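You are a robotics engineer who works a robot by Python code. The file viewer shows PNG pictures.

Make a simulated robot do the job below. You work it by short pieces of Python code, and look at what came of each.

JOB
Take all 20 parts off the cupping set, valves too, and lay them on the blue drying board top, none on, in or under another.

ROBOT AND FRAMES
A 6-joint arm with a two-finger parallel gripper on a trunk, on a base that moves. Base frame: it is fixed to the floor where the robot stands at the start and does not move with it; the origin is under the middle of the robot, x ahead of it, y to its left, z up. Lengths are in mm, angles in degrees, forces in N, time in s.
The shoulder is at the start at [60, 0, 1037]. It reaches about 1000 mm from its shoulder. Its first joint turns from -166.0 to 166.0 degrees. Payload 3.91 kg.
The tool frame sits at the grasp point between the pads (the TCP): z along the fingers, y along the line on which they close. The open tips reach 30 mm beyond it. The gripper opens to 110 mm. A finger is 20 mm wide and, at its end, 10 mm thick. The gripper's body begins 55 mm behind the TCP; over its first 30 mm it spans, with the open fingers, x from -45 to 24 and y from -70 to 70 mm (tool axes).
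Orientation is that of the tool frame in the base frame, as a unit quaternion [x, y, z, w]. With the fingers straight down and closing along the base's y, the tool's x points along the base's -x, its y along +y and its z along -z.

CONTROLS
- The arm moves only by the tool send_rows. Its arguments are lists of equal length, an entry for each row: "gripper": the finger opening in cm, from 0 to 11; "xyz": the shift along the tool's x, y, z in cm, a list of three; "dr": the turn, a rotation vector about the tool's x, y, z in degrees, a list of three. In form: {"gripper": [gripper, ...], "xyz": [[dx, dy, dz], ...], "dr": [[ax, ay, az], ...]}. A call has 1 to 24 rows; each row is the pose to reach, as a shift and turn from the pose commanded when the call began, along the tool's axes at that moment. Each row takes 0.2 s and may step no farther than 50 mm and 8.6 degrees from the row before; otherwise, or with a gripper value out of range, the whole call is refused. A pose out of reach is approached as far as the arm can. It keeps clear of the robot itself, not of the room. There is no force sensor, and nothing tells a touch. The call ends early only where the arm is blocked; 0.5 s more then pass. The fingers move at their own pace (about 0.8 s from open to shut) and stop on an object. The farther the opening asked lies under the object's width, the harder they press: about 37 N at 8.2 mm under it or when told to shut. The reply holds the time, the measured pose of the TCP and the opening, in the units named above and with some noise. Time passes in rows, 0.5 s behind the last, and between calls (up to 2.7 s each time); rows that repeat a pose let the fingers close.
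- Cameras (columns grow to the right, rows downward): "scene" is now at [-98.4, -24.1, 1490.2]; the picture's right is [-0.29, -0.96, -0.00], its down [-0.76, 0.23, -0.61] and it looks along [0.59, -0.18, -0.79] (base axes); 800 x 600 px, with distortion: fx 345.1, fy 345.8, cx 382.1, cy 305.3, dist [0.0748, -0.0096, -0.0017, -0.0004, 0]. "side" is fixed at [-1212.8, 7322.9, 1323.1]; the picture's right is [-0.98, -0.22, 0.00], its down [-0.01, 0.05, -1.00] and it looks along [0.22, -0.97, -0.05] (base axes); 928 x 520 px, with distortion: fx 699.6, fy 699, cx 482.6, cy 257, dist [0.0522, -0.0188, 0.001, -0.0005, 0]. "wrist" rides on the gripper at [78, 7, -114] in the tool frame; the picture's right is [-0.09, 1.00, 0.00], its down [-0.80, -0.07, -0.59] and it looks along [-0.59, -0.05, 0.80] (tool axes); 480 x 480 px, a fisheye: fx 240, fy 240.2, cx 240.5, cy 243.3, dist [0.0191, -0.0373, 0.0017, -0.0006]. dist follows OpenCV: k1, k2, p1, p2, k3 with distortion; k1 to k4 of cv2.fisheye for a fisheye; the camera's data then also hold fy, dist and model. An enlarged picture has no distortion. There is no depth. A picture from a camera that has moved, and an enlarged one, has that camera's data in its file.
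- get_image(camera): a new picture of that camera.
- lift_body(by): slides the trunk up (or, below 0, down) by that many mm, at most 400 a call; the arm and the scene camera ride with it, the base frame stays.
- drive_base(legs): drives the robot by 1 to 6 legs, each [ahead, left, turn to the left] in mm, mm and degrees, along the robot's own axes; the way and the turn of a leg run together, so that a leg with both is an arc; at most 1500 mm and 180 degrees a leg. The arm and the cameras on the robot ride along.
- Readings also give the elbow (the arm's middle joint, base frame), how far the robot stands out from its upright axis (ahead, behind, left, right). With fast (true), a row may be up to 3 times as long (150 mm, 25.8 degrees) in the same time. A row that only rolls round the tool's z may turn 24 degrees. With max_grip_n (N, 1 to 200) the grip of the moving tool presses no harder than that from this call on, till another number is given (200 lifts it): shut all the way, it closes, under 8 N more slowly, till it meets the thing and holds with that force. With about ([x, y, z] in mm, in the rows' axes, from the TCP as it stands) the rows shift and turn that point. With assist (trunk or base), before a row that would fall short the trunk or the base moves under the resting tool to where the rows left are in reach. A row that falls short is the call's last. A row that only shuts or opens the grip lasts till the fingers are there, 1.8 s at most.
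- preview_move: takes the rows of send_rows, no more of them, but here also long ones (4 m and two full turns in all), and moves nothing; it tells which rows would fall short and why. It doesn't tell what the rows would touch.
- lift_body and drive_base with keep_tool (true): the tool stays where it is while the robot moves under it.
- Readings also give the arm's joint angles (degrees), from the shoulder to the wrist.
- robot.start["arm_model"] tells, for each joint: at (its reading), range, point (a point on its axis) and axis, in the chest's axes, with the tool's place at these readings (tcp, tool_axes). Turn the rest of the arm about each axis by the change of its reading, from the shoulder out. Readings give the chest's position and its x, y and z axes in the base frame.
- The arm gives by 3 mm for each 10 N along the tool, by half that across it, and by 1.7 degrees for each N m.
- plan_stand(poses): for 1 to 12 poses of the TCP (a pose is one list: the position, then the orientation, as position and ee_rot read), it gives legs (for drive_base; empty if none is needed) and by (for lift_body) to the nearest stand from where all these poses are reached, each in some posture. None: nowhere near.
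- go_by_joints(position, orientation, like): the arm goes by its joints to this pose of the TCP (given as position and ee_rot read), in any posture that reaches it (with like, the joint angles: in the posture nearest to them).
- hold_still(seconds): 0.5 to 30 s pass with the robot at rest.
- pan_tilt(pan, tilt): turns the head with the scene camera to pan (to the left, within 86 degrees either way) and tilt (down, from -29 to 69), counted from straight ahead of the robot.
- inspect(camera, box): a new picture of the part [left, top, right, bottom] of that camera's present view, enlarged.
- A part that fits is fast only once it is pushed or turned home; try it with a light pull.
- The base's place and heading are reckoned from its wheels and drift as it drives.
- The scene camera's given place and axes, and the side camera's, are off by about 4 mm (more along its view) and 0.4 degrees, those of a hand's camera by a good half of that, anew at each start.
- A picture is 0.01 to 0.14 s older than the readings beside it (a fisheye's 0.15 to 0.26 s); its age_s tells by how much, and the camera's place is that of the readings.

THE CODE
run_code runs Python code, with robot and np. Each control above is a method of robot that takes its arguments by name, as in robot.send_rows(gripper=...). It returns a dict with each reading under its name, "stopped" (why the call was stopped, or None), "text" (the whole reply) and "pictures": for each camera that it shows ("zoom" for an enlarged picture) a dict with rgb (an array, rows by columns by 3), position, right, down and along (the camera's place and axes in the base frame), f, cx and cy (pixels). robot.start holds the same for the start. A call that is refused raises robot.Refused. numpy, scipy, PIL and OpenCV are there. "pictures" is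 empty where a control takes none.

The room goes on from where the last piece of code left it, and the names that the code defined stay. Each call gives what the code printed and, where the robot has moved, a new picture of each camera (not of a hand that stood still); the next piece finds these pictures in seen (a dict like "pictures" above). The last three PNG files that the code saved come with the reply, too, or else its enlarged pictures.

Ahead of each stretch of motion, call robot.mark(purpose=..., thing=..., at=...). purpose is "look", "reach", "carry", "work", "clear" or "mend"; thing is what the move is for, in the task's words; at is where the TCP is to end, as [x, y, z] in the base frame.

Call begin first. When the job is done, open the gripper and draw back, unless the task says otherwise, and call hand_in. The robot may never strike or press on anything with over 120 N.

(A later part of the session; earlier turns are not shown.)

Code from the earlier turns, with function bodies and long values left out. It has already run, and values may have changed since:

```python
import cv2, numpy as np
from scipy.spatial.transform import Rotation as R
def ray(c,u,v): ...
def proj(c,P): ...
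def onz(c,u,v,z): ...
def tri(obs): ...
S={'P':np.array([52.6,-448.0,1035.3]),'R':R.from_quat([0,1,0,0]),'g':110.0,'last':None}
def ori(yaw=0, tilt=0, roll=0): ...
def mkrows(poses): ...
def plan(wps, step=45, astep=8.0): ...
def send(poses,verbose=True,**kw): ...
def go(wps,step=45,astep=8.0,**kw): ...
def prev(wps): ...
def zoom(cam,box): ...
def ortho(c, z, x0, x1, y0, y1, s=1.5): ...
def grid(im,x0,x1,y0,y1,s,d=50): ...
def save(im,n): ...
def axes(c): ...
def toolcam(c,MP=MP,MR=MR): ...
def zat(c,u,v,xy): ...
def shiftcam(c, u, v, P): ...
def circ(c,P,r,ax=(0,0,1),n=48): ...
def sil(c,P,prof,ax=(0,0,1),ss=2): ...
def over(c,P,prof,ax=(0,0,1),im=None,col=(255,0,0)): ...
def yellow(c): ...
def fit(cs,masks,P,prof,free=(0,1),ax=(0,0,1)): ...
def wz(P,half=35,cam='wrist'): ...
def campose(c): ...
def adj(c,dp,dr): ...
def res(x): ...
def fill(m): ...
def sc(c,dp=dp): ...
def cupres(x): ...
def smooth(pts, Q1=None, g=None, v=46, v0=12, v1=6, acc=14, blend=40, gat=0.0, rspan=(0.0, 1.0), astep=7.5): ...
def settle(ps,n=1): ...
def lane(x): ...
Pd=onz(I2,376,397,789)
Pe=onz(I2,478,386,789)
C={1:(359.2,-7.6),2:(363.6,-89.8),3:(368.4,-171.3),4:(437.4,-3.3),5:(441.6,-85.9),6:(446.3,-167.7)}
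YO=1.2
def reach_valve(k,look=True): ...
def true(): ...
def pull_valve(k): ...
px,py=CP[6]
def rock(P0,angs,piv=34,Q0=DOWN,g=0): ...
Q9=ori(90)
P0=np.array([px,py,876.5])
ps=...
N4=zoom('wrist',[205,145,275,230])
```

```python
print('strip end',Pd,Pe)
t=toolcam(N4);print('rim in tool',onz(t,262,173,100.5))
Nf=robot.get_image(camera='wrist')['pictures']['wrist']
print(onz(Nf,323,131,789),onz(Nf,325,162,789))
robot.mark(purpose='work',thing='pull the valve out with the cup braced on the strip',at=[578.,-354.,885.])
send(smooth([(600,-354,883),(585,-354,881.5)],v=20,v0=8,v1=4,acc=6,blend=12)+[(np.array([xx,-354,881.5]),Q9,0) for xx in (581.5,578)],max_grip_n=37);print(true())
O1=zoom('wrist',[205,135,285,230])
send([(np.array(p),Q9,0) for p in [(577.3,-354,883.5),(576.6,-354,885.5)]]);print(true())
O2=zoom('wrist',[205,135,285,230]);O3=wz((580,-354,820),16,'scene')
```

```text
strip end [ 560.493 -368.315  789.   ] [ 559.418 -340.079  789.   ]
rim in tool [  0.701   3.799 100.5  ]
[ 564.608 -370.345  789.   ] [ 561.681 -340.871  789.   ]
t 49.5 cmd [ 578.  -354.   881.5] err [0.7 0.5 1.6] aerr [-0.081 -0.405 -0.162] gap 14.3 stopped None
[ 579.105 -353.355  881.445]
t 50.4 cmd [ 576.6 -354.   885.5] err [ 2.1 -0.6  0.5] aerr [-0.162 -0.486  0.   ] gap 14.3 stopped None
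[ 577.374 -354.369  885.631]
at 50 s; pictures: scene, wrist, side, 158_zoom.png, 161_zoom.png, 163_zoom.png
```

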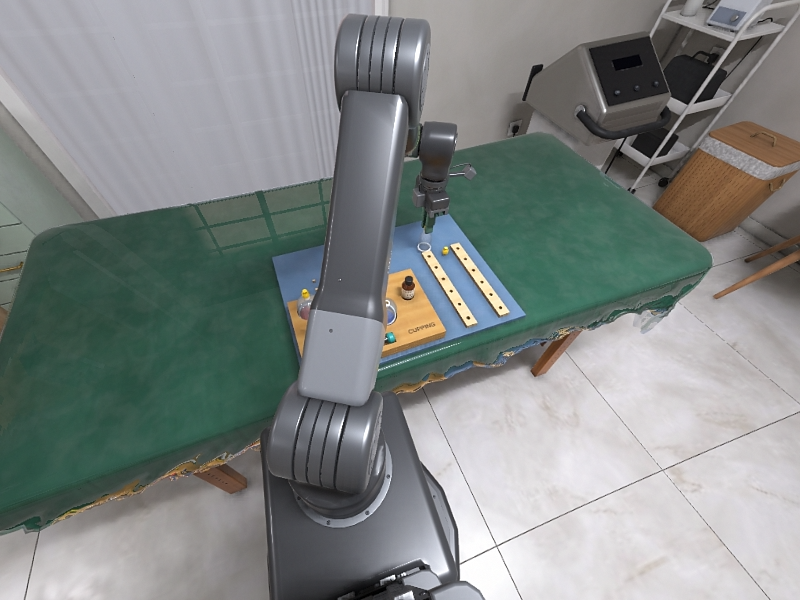

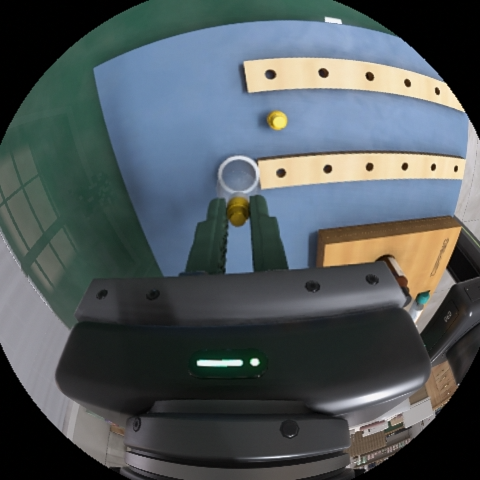

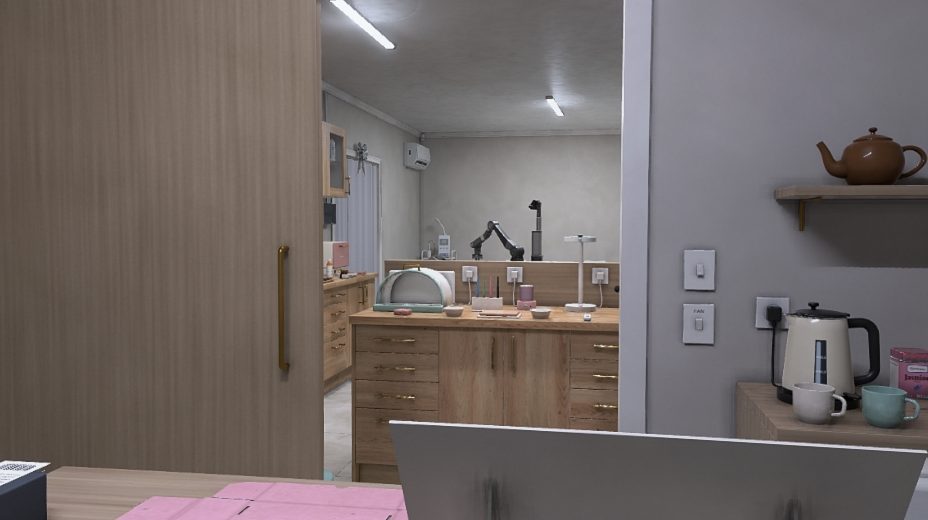

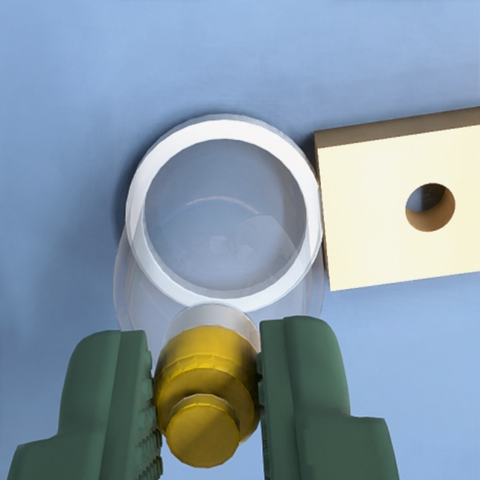

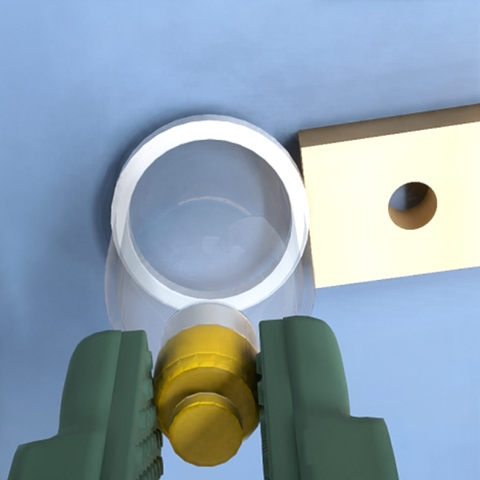

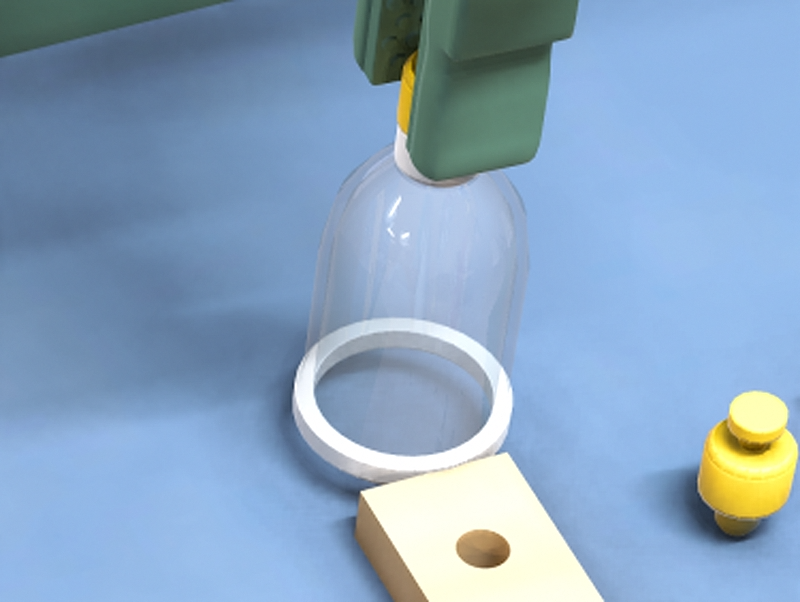

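```python
send(settle([(np.array(p),Q9,0) for p in [(580,-354,885),(583,-354,883.5)]]));print(true())
O4=zoom('wrist',[205,135,285,230]);O5=wz((580,-354,820),16,'scene')
```

```text
t 51.7 cmd [ 583.  -354.   883.5] err [0.2 1.1 1.5] aerr [ 0.     0.    -0.081] gap 14.3 stopped None
[ 582.721 -352.682  884.098]
at 52 s; pictures: scene, wrist, side, 167_zoom.png, 169_zoom.png
```

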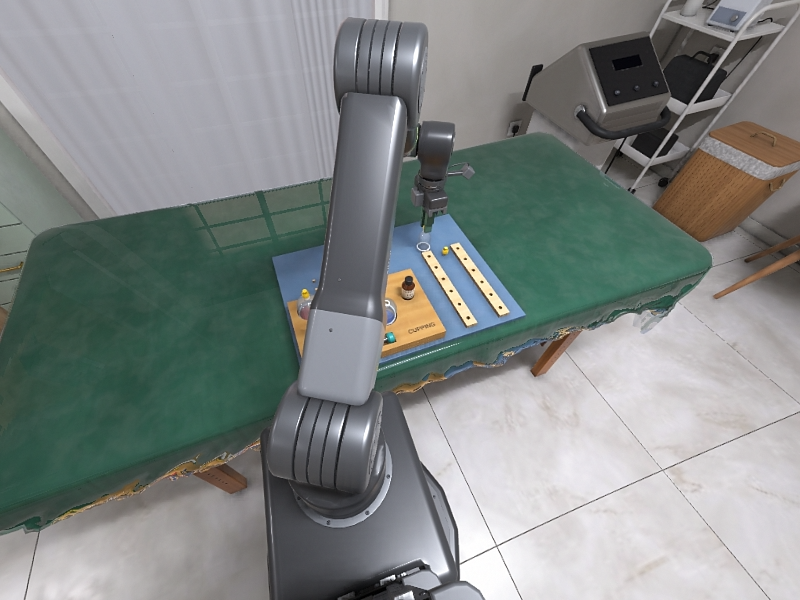

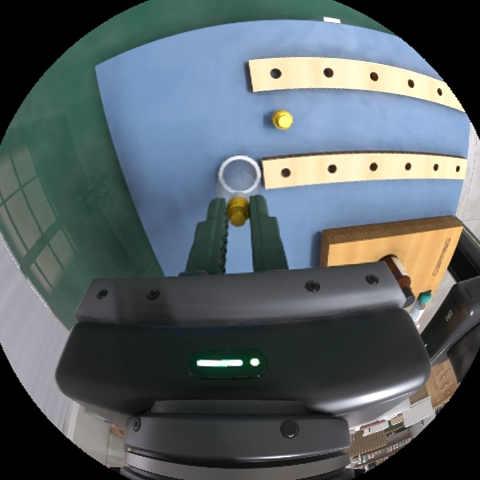

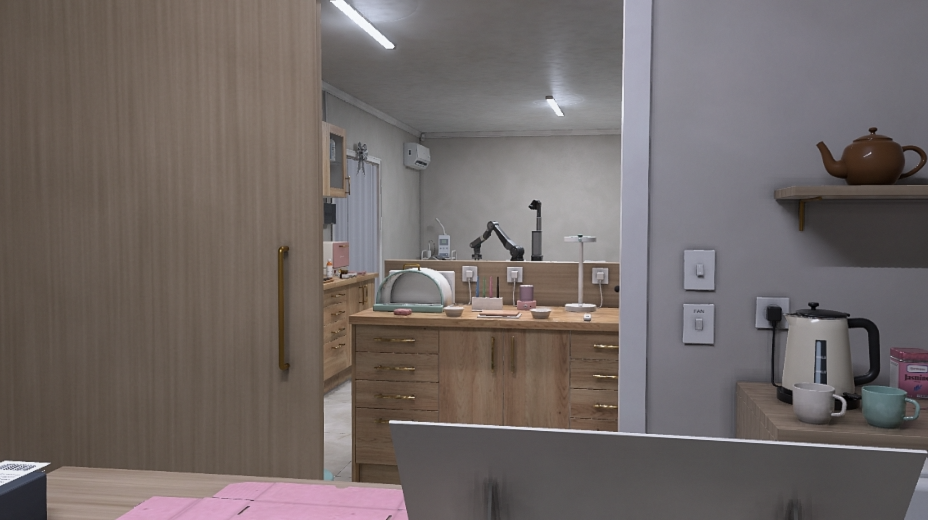

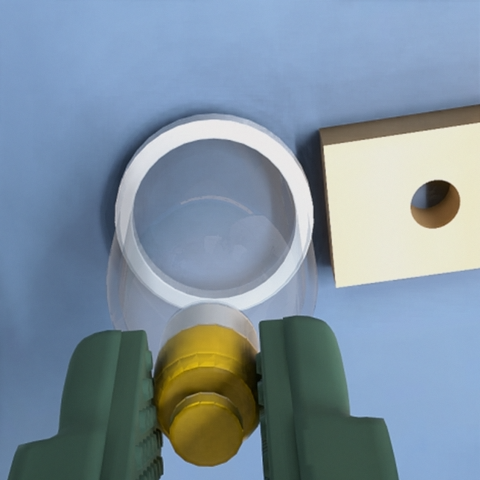

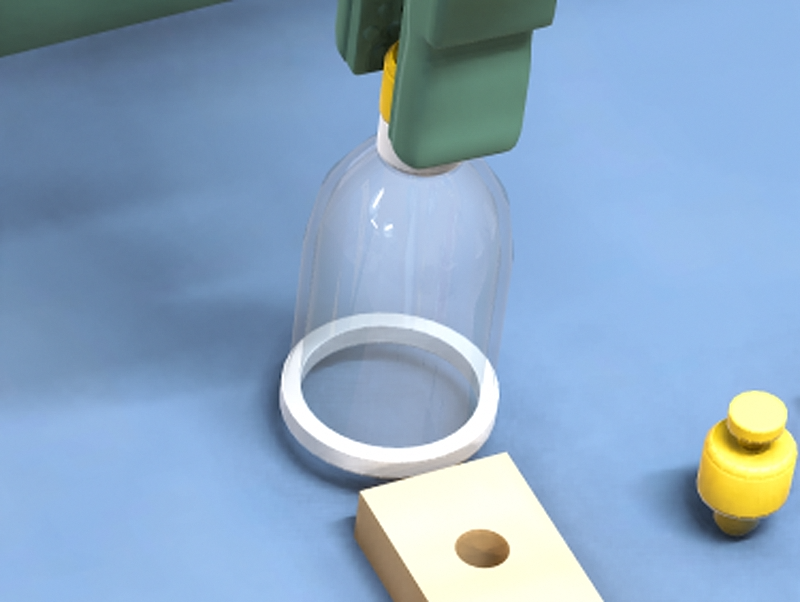

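```python
robot.mark(purpose='work',thing='press the valve to loosen it',at=[590.,-354.,878.])
send(settle([(np.array(p),Q9,0) for p in [(588,-354,882),(590,-354,878),(590,-354,874.5),(590,-354,871.5)]]));print(true())
O6=zoom('wrist',[205,135,285,230])
send(settle([(np.array(p),Q9,0) for p in [(590,-354,876),(590,-354,880),(590,-354,883)]]));print(true())
O7=zoom('wrist',[205,135,285,230]);O8=wz((590,-354,820),16,'scene')
```

```text
t 52.8 cmd [ 590.  -354.   871.5] err [-0.4  0.2  6.4] aerr [-0.081  0.081 -0.081] gap 14.4 stopped None
[ 589.164 -353.768  877.145]
t 53.7 cmd [ 590 -354  883] err [ 0.6 -1.5 -0.3] aerr [ 0.     0.    -0.081] gap 14.3 stopped None
[ 590.849 -354.212  881.337]
at 54 s; pictures: scene, wrist, side, 173_zoom.png, 176_zoom.png, 178_zoom.png
```

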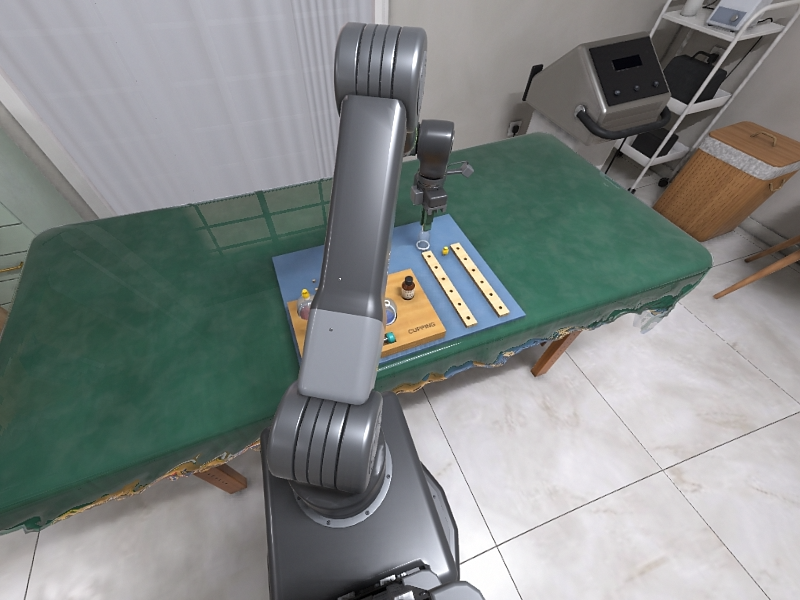

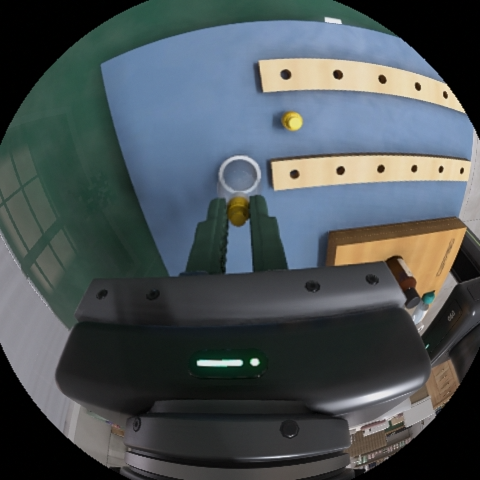

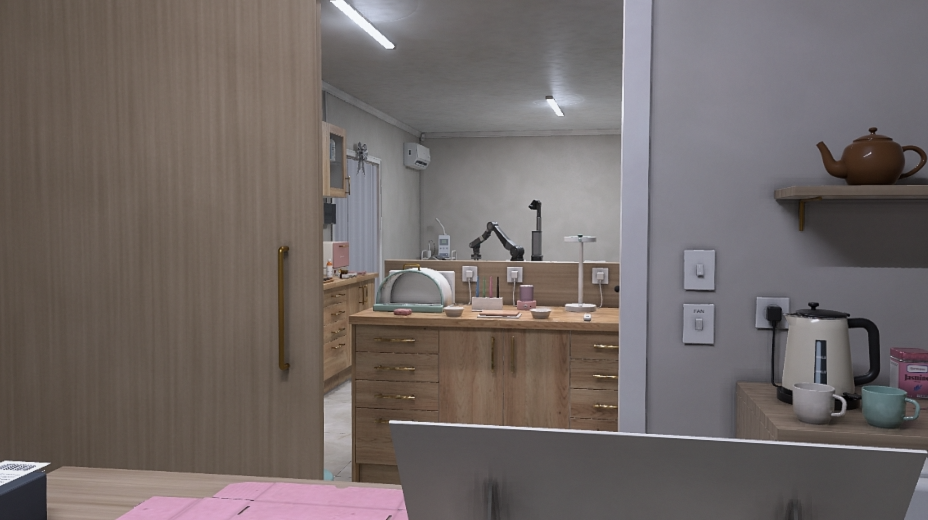

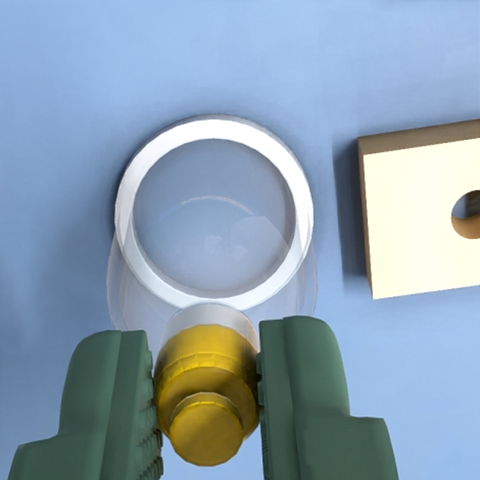

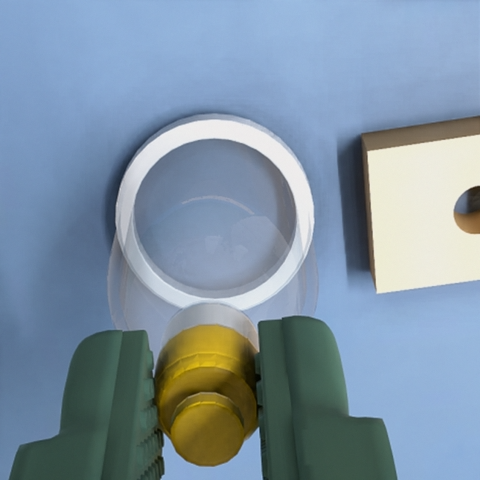

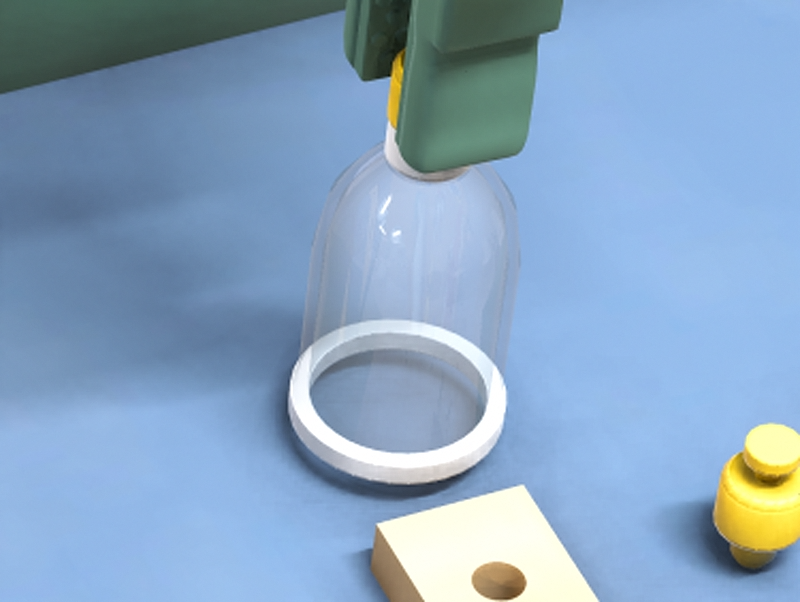

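```python
robot.mark(purpose='work',thing='lever the valve out against the cup shoulder',at=[590.,-354.,866.])
send([(np.array([590,-354,879.]),Q9,0)],max_grip_n=3)
send(settle([(np.array([590,-354,z]),Q9,0) for z in (874,869,865,862)]));print(true())
O9=zoom('wrist',[195,150,285,250]);O10=wz((590,-354,820),16,'scene')
```

```text
t 54.7 cmd [ 590. -354.  879.] err [-0.9 -1.5  0.9] aerr [ 0.081  0.081 -0.081] gap 15.3 stopped None
t 55.9 cmd [ 590 -354  862] err [-0.3  0.7  3. ] aerr [-0.081  0.081  0.   ] gap 15.7 stopped None
[ 590.833 -352.583  865.571]
at 56 s; pictures: scene, wrist, side, 183_zoom.png, 185_zoom.png
```

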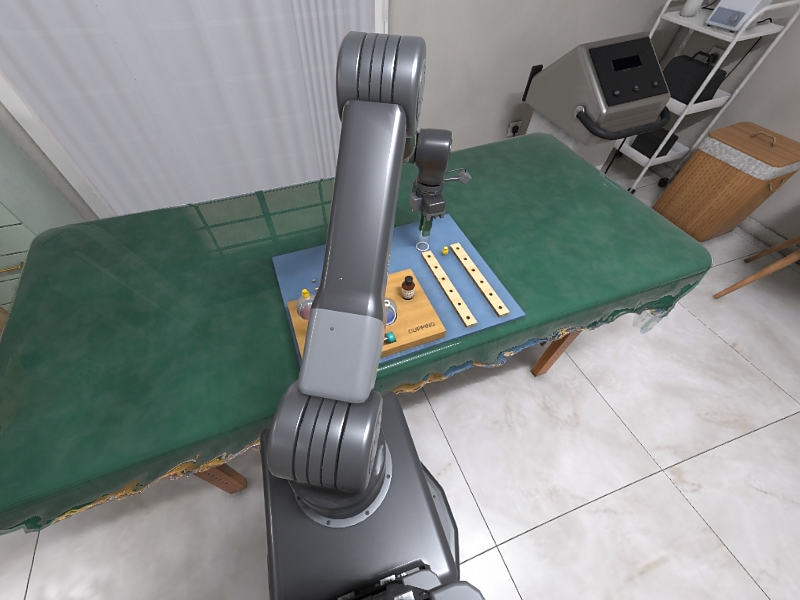

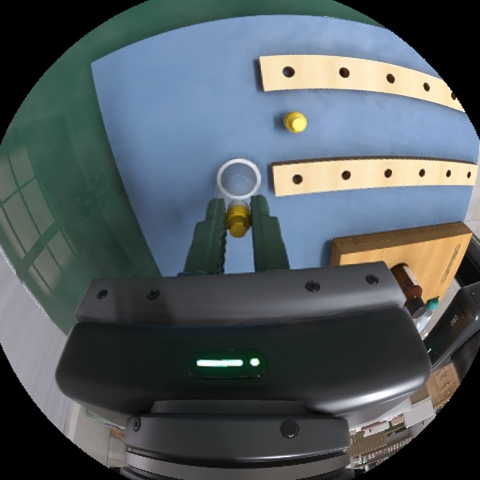

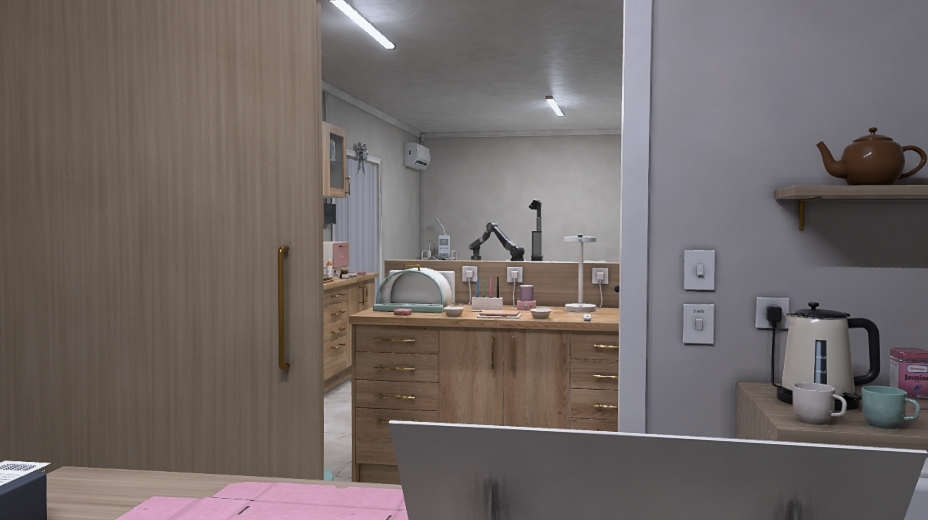

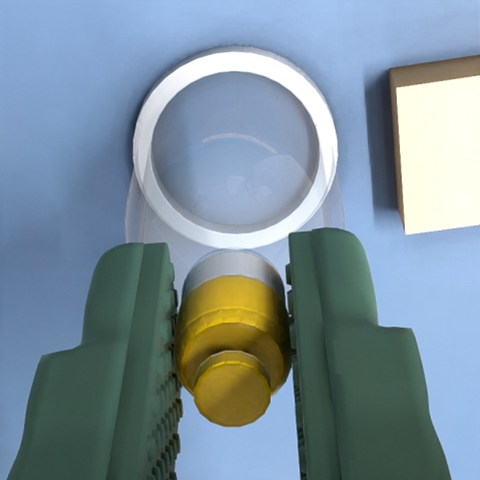

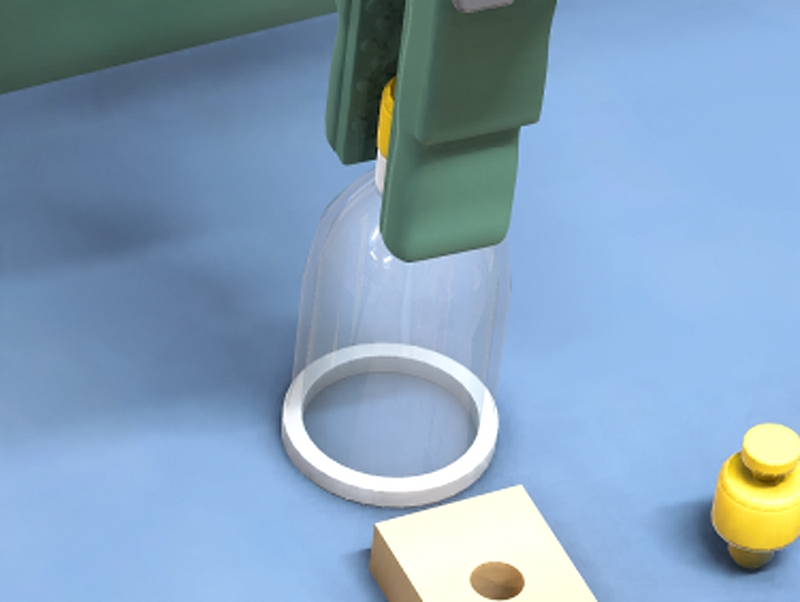

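```python
def pitch(P0,angs,piv,Q0,g=0,dz=None):
    J=np.array(P0,float)+Q0.apply([0,0,piv]);o=[]
    for i,a in enumerate(angs):
        Q=Q0*R.from_euler('y',a,degrees=True);o.append((J-Q.apply([0,0,piv])+[0,0,0 if dz is None else dz[i]],Q,g))
    return o
P0=np.array([590,-354,860.])
send([(P0,Q9,0)])
send([(P0,Q9,0)]+settle(pitch(P0,[-4,-9,-14],16.5,Q9)),max_grip_n=37);print(true())
U1=zoom('wrist',[200,170,280,250])
send(settle(pitch(P0,[-19,-24],16.5,Q9,dz=[.5,1.2])));print(true())
U2=zoom('wrist',[200,170,280,250]);U3=wz((590,-354,820),16,'scene')
```

```text
t 56.2 cmd [ 590. -354.  860.] err [-0.6  0.6  4.9] aerr [-0.081  0.081  0.   ] gap 15.7 stopped None
t 57.5 cmd [ 590.    -357.992  859.51 ] err [-0.8   -0.708  6.49 ] aerr [-0.514 -0.322 -0.04 ] gap 14.4 stopped None
[ 589.551 -360.545  865.402]
t 58.3 cmd [ 590.    -360.711  859.774] err [-0.4   -1.489  6.426] aerr [ 0.003 -0.142 -0.113] gap 14.4 stopped None
[ 589.217 -362.734  865.131]
at 58 s; pictures: scene, wrist, side, 190_zoom.png, 193_zoom.png, 195_zoom.png
```

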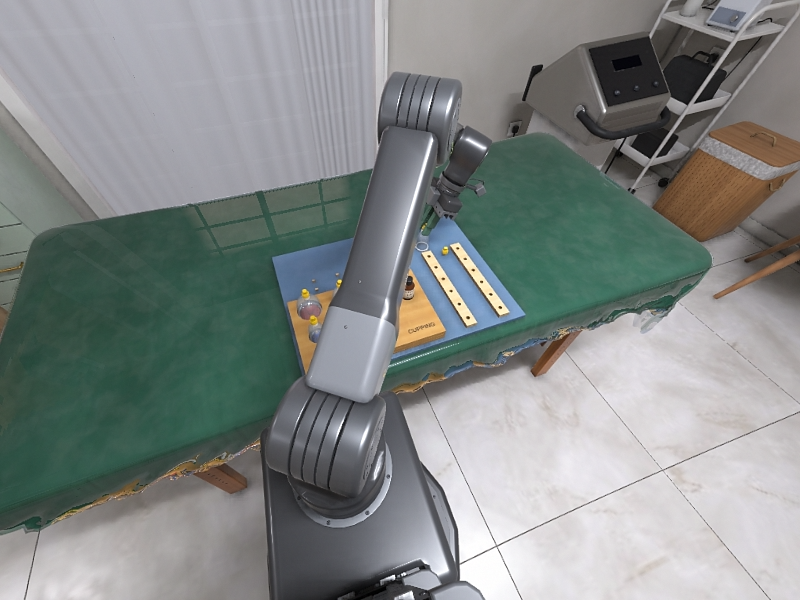

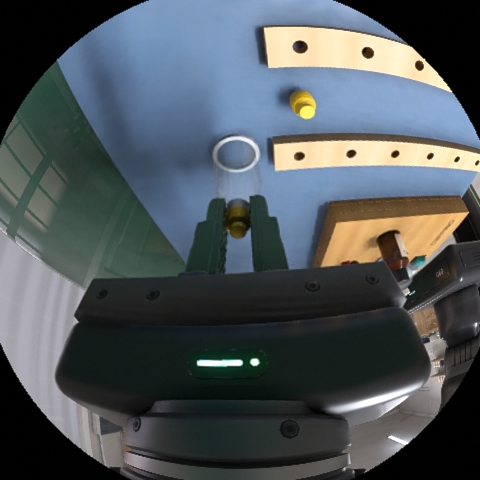

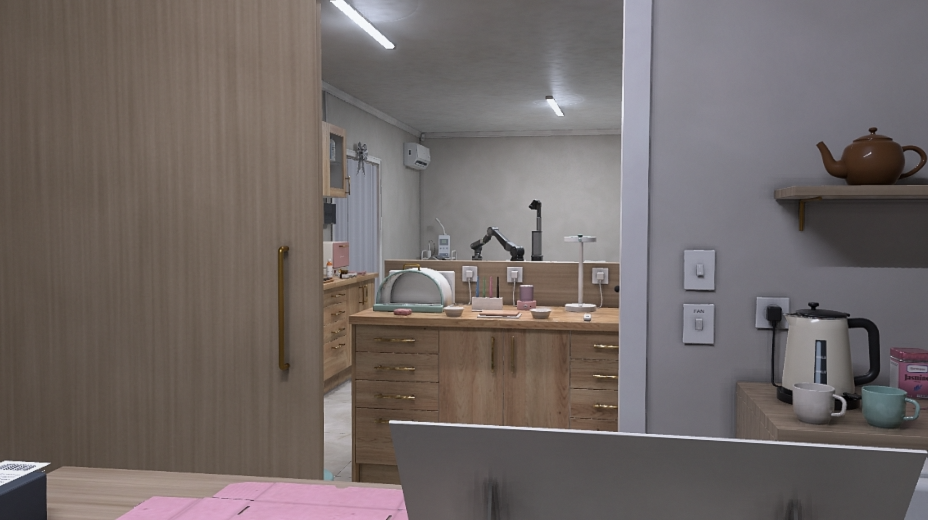

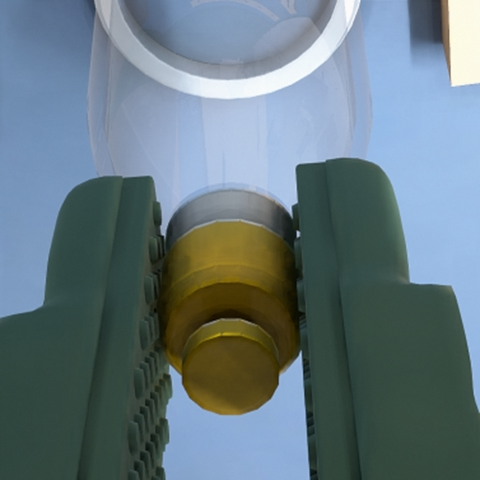

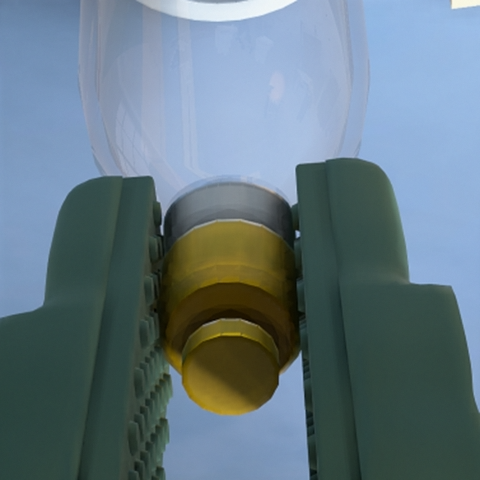

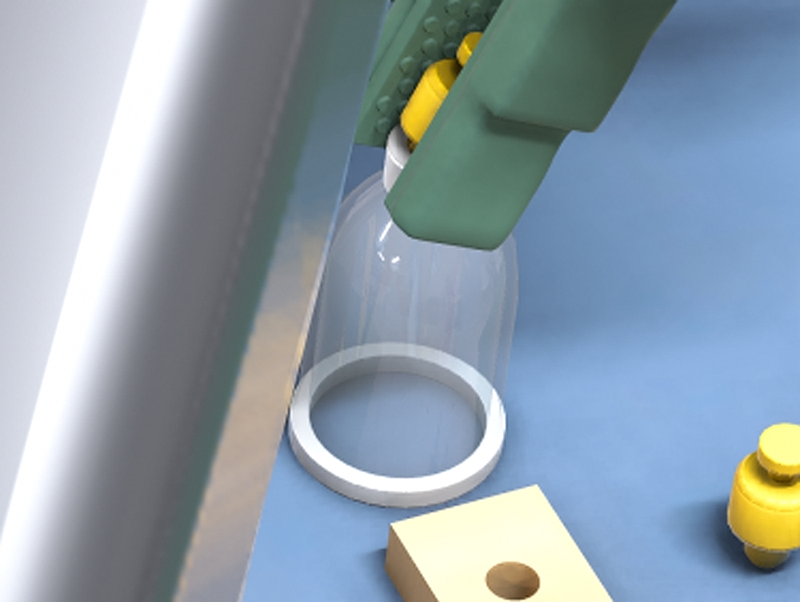

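```python
robot.mark(purpose='work',thing='lift the loosened valve out',at=[590.,-354.,880.])
ps=pitch(np.array([590,-355,860.]),[-24,-21,-15,-8,0,0],16.5,Q9,dz=[1.5,4,7.5,9.5,12,17])
send(settle(ps),max_grip_n=4);print(true())
U4=zoom('wrist',[195,150,285,250]);U5=wz((590,-354,825),16,'scene')
```

```text
t 60.0 cmd [ 590. -355.  877.] err [ 1.9 -1.8 -0.4] aerr [ 0.     0.162 -0.243] gap 15.2 stopped None
[ 590.353 -357.785  875.274]
at 60 s; pictures: scene, wrist, side, 199_zoom.png, 201_zoom.png
```

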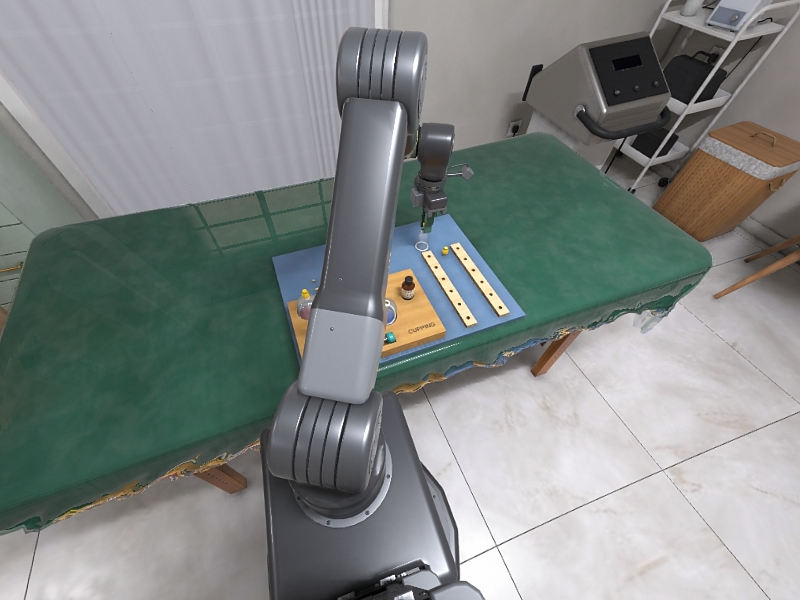

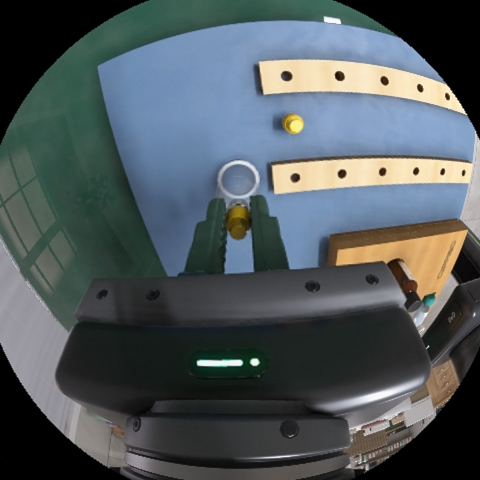

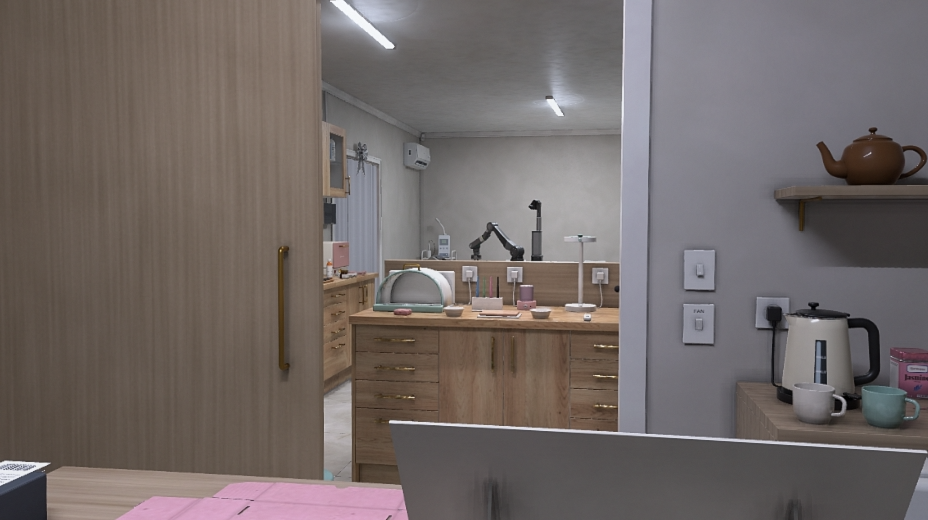

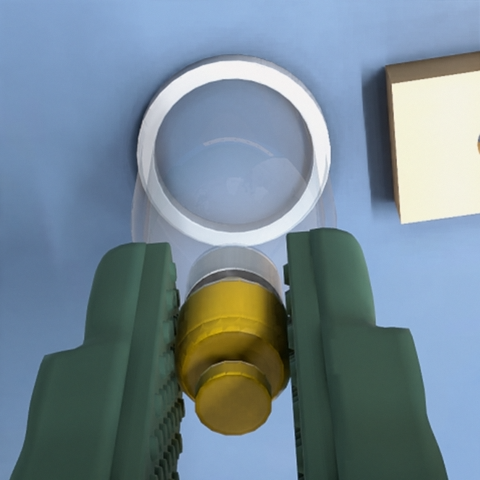

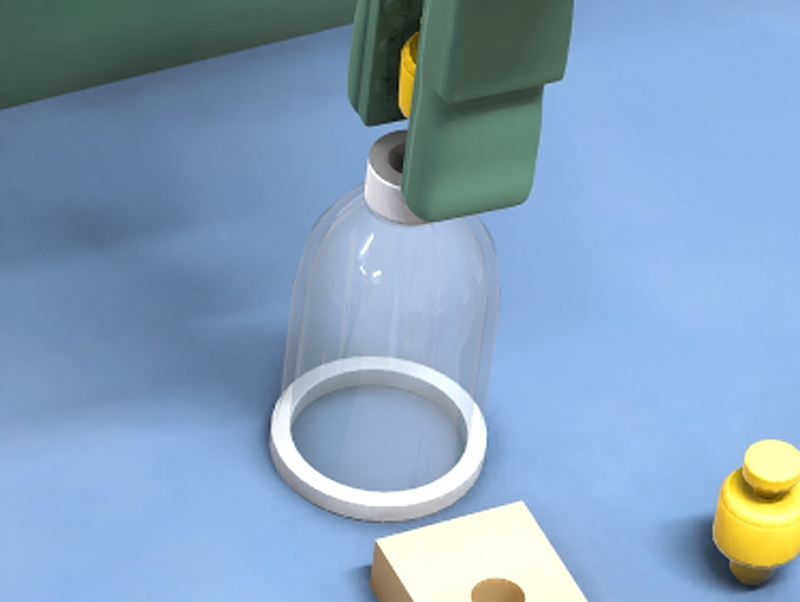

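```python
for nm,c,kn in (('O9',O9,(233,395)),('U1',U1,(230,374)),('U2',U2,(230,374)),('U4',U4,(234,404))):
    print(nm,onz(toolcam(c),*kn,4))
def place_valve(x,pre,zc=807.6,vq=None):
    y=lane(x)
    robot.mark(purpose='carry',thing='valve',at=[x,y,808.])
    send(smooth(pre+[(x,y,860),(x,y,zc)],ori(0),rspan=(.08,.8),v1=2.5,acc=11,v0=10,blend=30,astep=16))
    T=true();print('down at',T)
    return T
T=place_valve(495,[(588,-357,898)])
U6=wz((495,lane(495),795),8,'scene')
```

```text
O9 [ 0.03  -0.959  4.   ]
U1 [-0.359 -1.108  4.   ]
U2 [-0.359 -1.108  4.   ]
U4 [-1.388 -0.96   4.   ]
Traceback (most recent call last):
  File "code46", line 10, in <module>
    T=place_valve(495,[(588,-357,898)])
  File "code46", line 7, in place_valve
    send(smooth(pre+[(x,y,860),(x,y,zc)],ori(0),rspan=(.08,.8),v1=2.5,acc=11,v0=10,blend=30,astep=16))
    ~~~~^^^^^^^^^^^^^^^^^^^^^^^^^^^^^^^^^^^^^^^^^^^^^^^^^^^^^^^^^^^^^^^^^^^^^^^^^^^^^^^^^^^^^^^^^^^^^^
  File "code4", line 30, in send
    r=robot.send_rows(**mkrows(ch),**kw)
Refused: row 2 steps farther than a row can; nothing moved
at 60 s; pictures: scene, wrist, side
```

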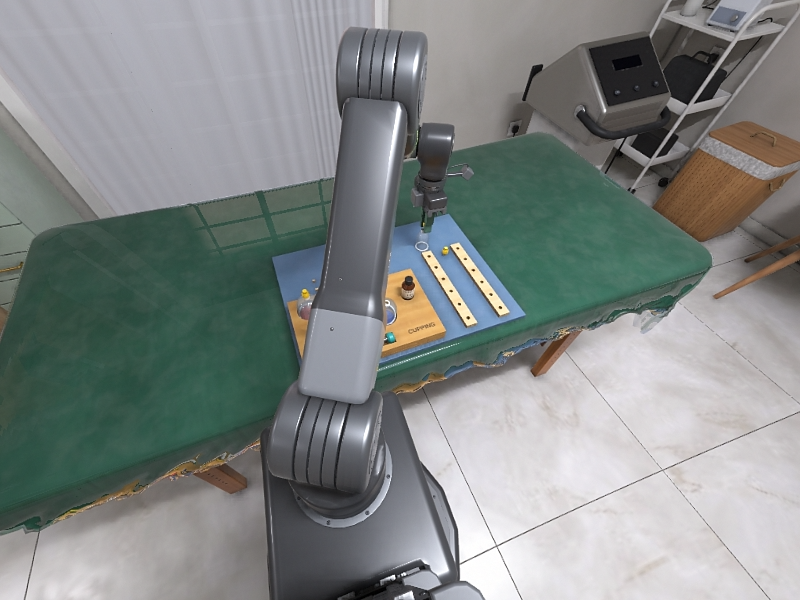

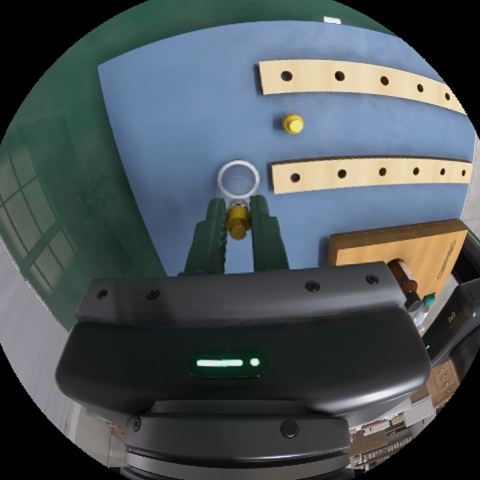

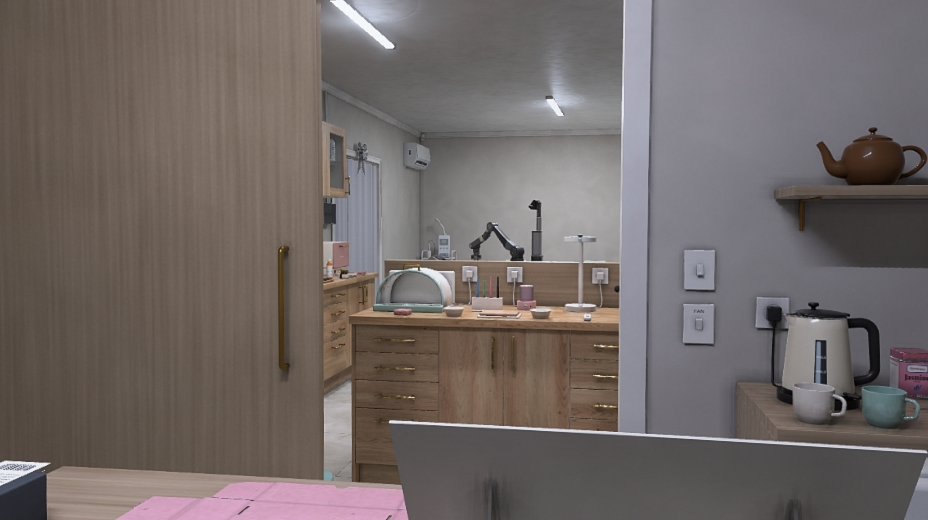

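```python
def place_valve(x,pre,zc=807.6):
    y=lane(x)
    robot.mark(purpose='carry',thing='valve',at=[x,y,808.])
    send(smooth(pre+[(x,y,860),(x,y,zc)],ori(0),rspan=(.03,.9),v1=2.5,acc=11,v0=10,blend=30,astep=8.2))
    T=true();print('down at',T)
    return T
T=place_valve(495,[(588,-357,898)])
U6=wz((495,lane(495),795),8,'scene')
```

```text
t 63.0 cmd [ 495.   -406.34  807.6 ] err [-0.6  -0.26  1.2 ] aerr [0.115 0.115 0.229] gap 15.2 stopped None
down at [ 495.058 -407.315  809.619]
at 63 s; pictures: scene, wrist, side, 208_zoom.png
```

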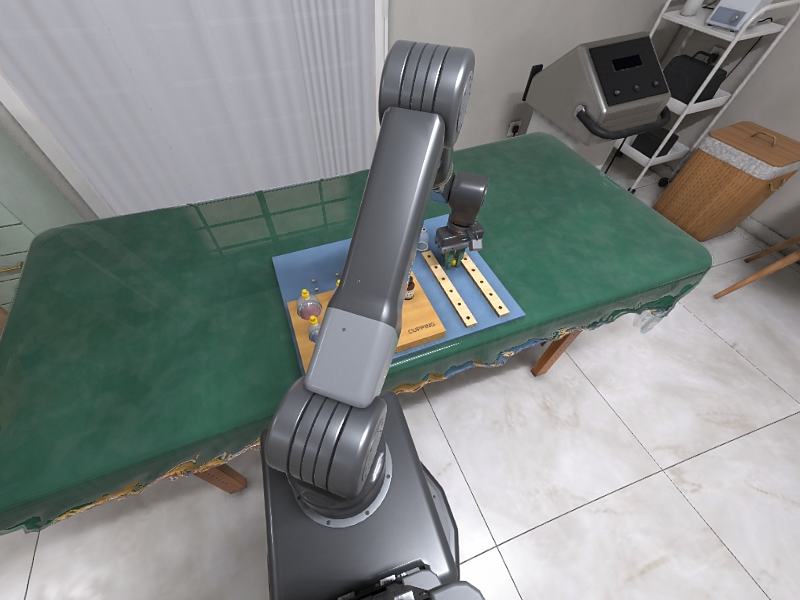

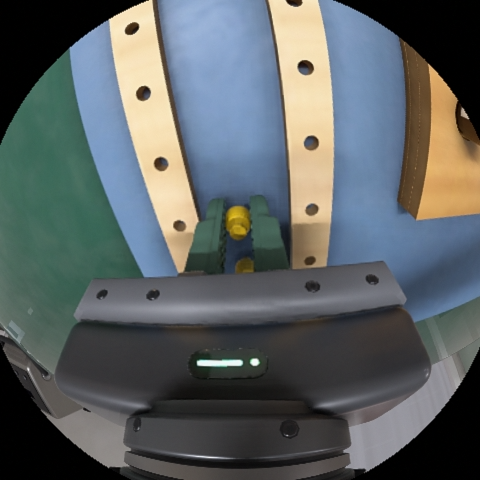

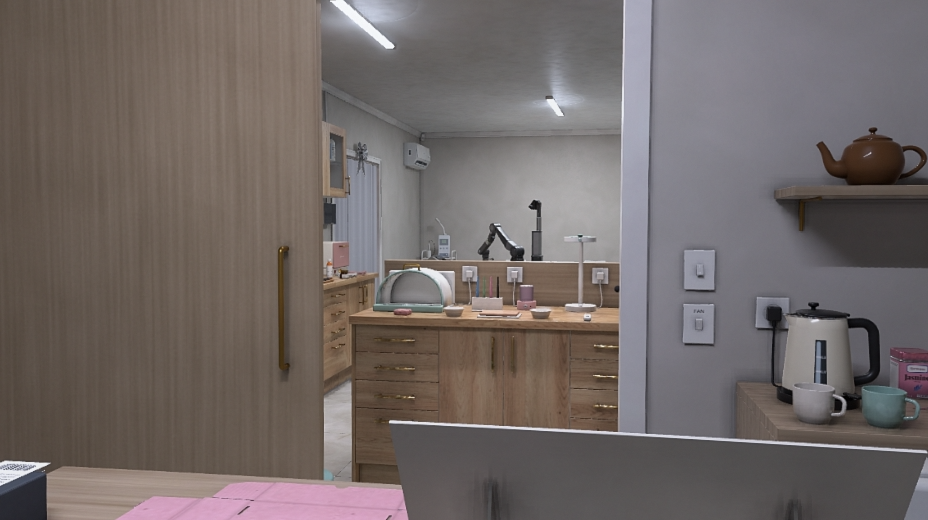

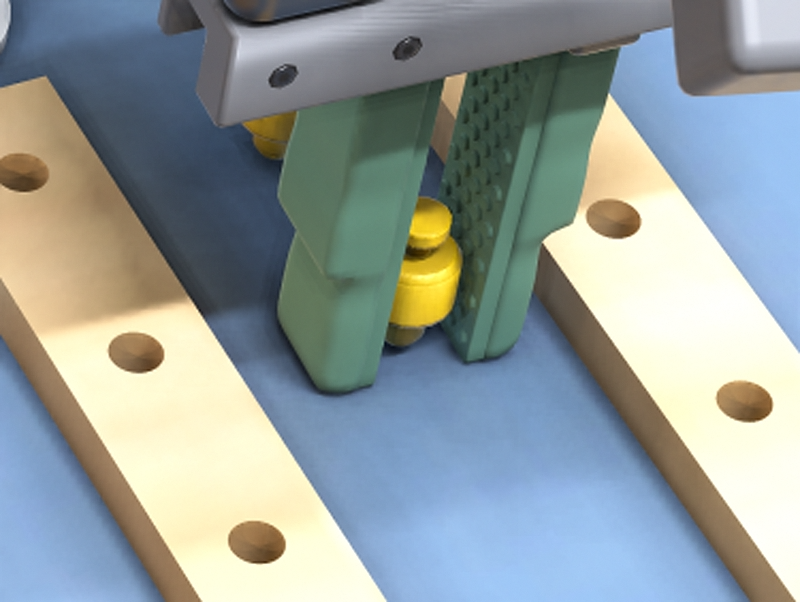

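```python
def let_go(thing,g=27,up=0.8):
    p=S['P']
    robot.mark(purpose='clear',thing=thing,at=[float(p[0]),float(p[1]),float(p[2]+50)])
    send([(p+[0,0,up],S['R'],0),(p+[0,0,up],S['R'],g)])
let_go('valve')
U7=wz((495,lane(495),795),8,'scene');print(true())
```

```text
t 63.8 cmd [ 495.   -406.34  808.4 ] err [-0.6  -0.56  0.5 ] aerr [ 0.115  0.115 -0.229] gap 27.3 stopped None
[ 496.003 -406.788  808.484]
at 64 s; pictures: scene, wrist, side, 212_zoom.png
```

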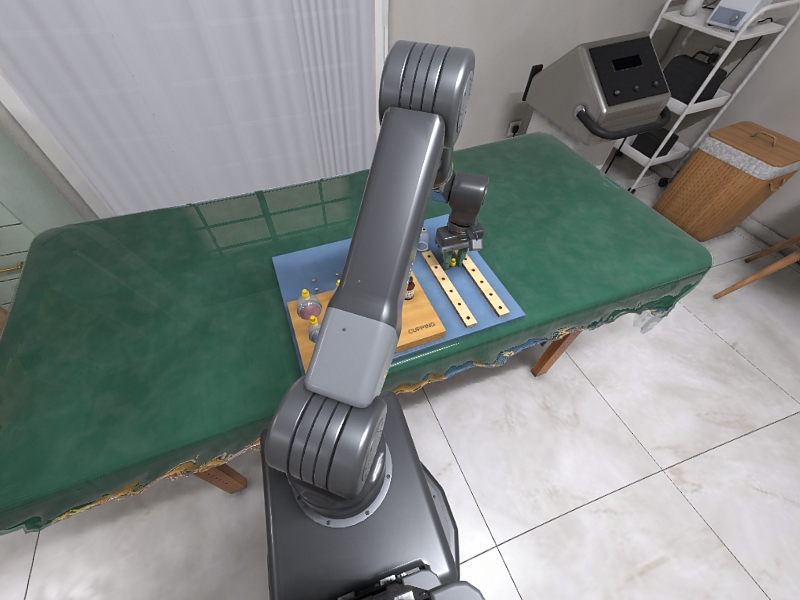

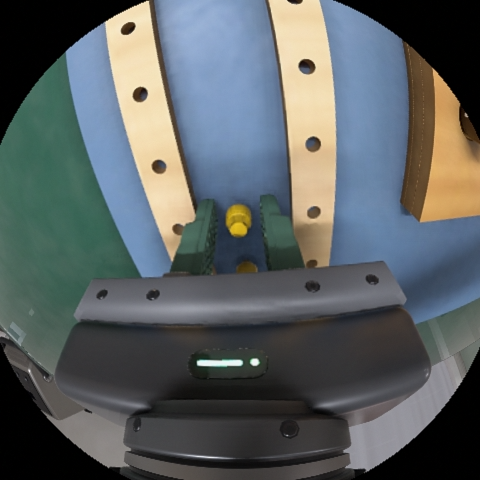

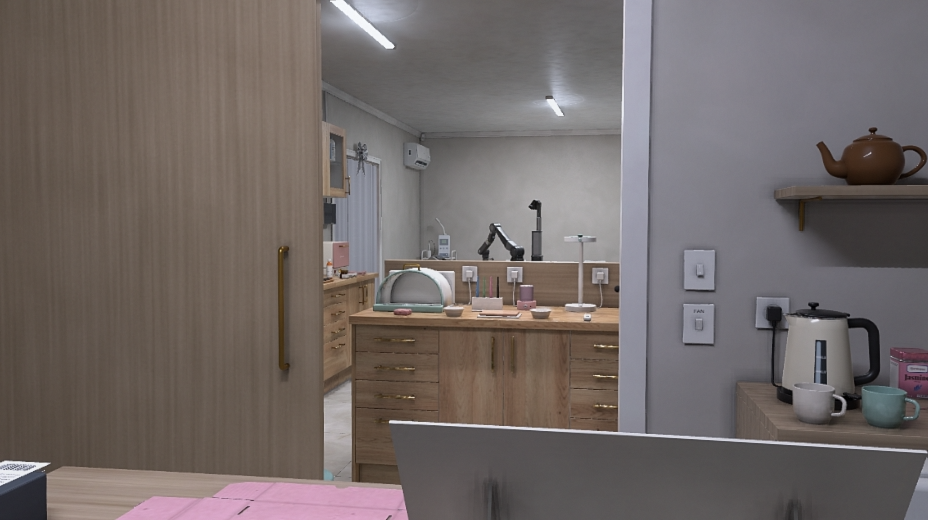

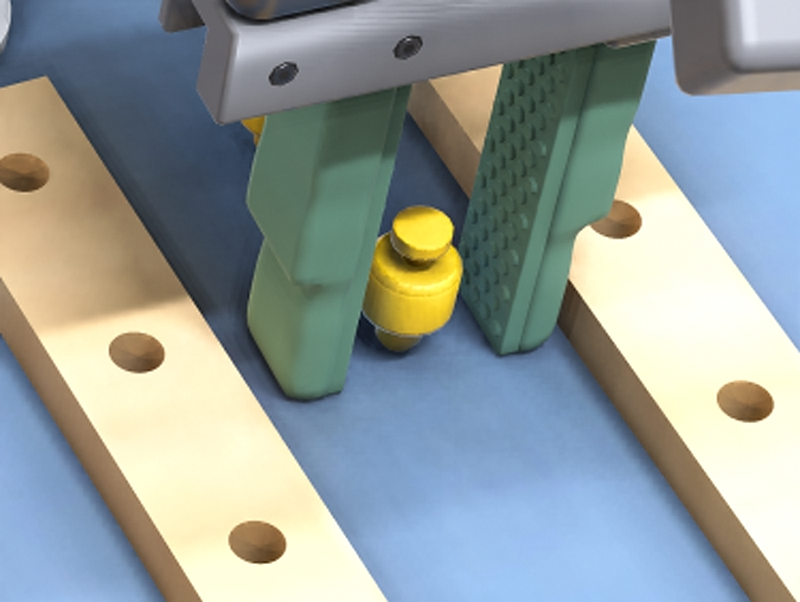

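```python
CP={3:(640,-270),5:(636,-192),2:(632,-120),1:(628,-57),4:(624,8)}
ZG=885.5
def take_cup(k):
    cx,cy=C[k];G=np.array([cx+.5,cy+YO,ZG]);p=S['P']
    robot.mark(purpose='reach',thing='cup %d with its valve'%k,at=[cx,cy,ZG])
    mid=np.array([p[0]*.8+cx*.2,p[1]*.8+cy*.2,935])
    send(smooth([(p[0],p[1],885),mid,(G[0],G[1],935),G],ori(0,0),g=32,gat=.15,blend=30,v1=4,acc=13))
    T=true();d=np.array([cx,cy+YO,ZG])-T;print('at',T,'off',d)
    d=np.where(np.abs(d)>np.array([2.0,1.0,2.0]),0.7*d,0);G=S['P']+d
    go([(G,None,None),(None,None,0)] if d.any() else [(None,None,0)],max_grip_n=37)
    Tg=true();print('grip at',Tg)
    robot.mark(purpose='carry',thing='cup %d with its valve'%k,at=[*map(float,CP[k]),ZG-17])
    send([(G+[0,0,h],S['R'],0) for h in (4,12,26,42)])
    return Tg
Tg=take_cup(5)
W1=zoom('wrist',[195,140,285,240])
```

```text
t 66.9 cmd [442.1 -84.7 885.5] err [-0.7  2.4  1.8] aerr [ 0.     0.    -0.229] gap 32.0 stopped None
at [441.975 -84.938 886.757] off [-0.375  0.238 -1.257]
t 68.3 cmd [442.1 -84.7 885.5] err [-1.4  1.   1.4] aerr [ 0.115  0.    -0.229] gap 14.5 stopped None
grip at [441.59  -85.378 885.805]
t 69.5 cmd [442.1 -84.7 927.5] err [ 0.5  1.3 -1.4] aerr [ 0.     0.    -0.229] gap 14.5 stopped None
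at 70 s; pictures: scene, wrist, side, 220_zoom.png
```

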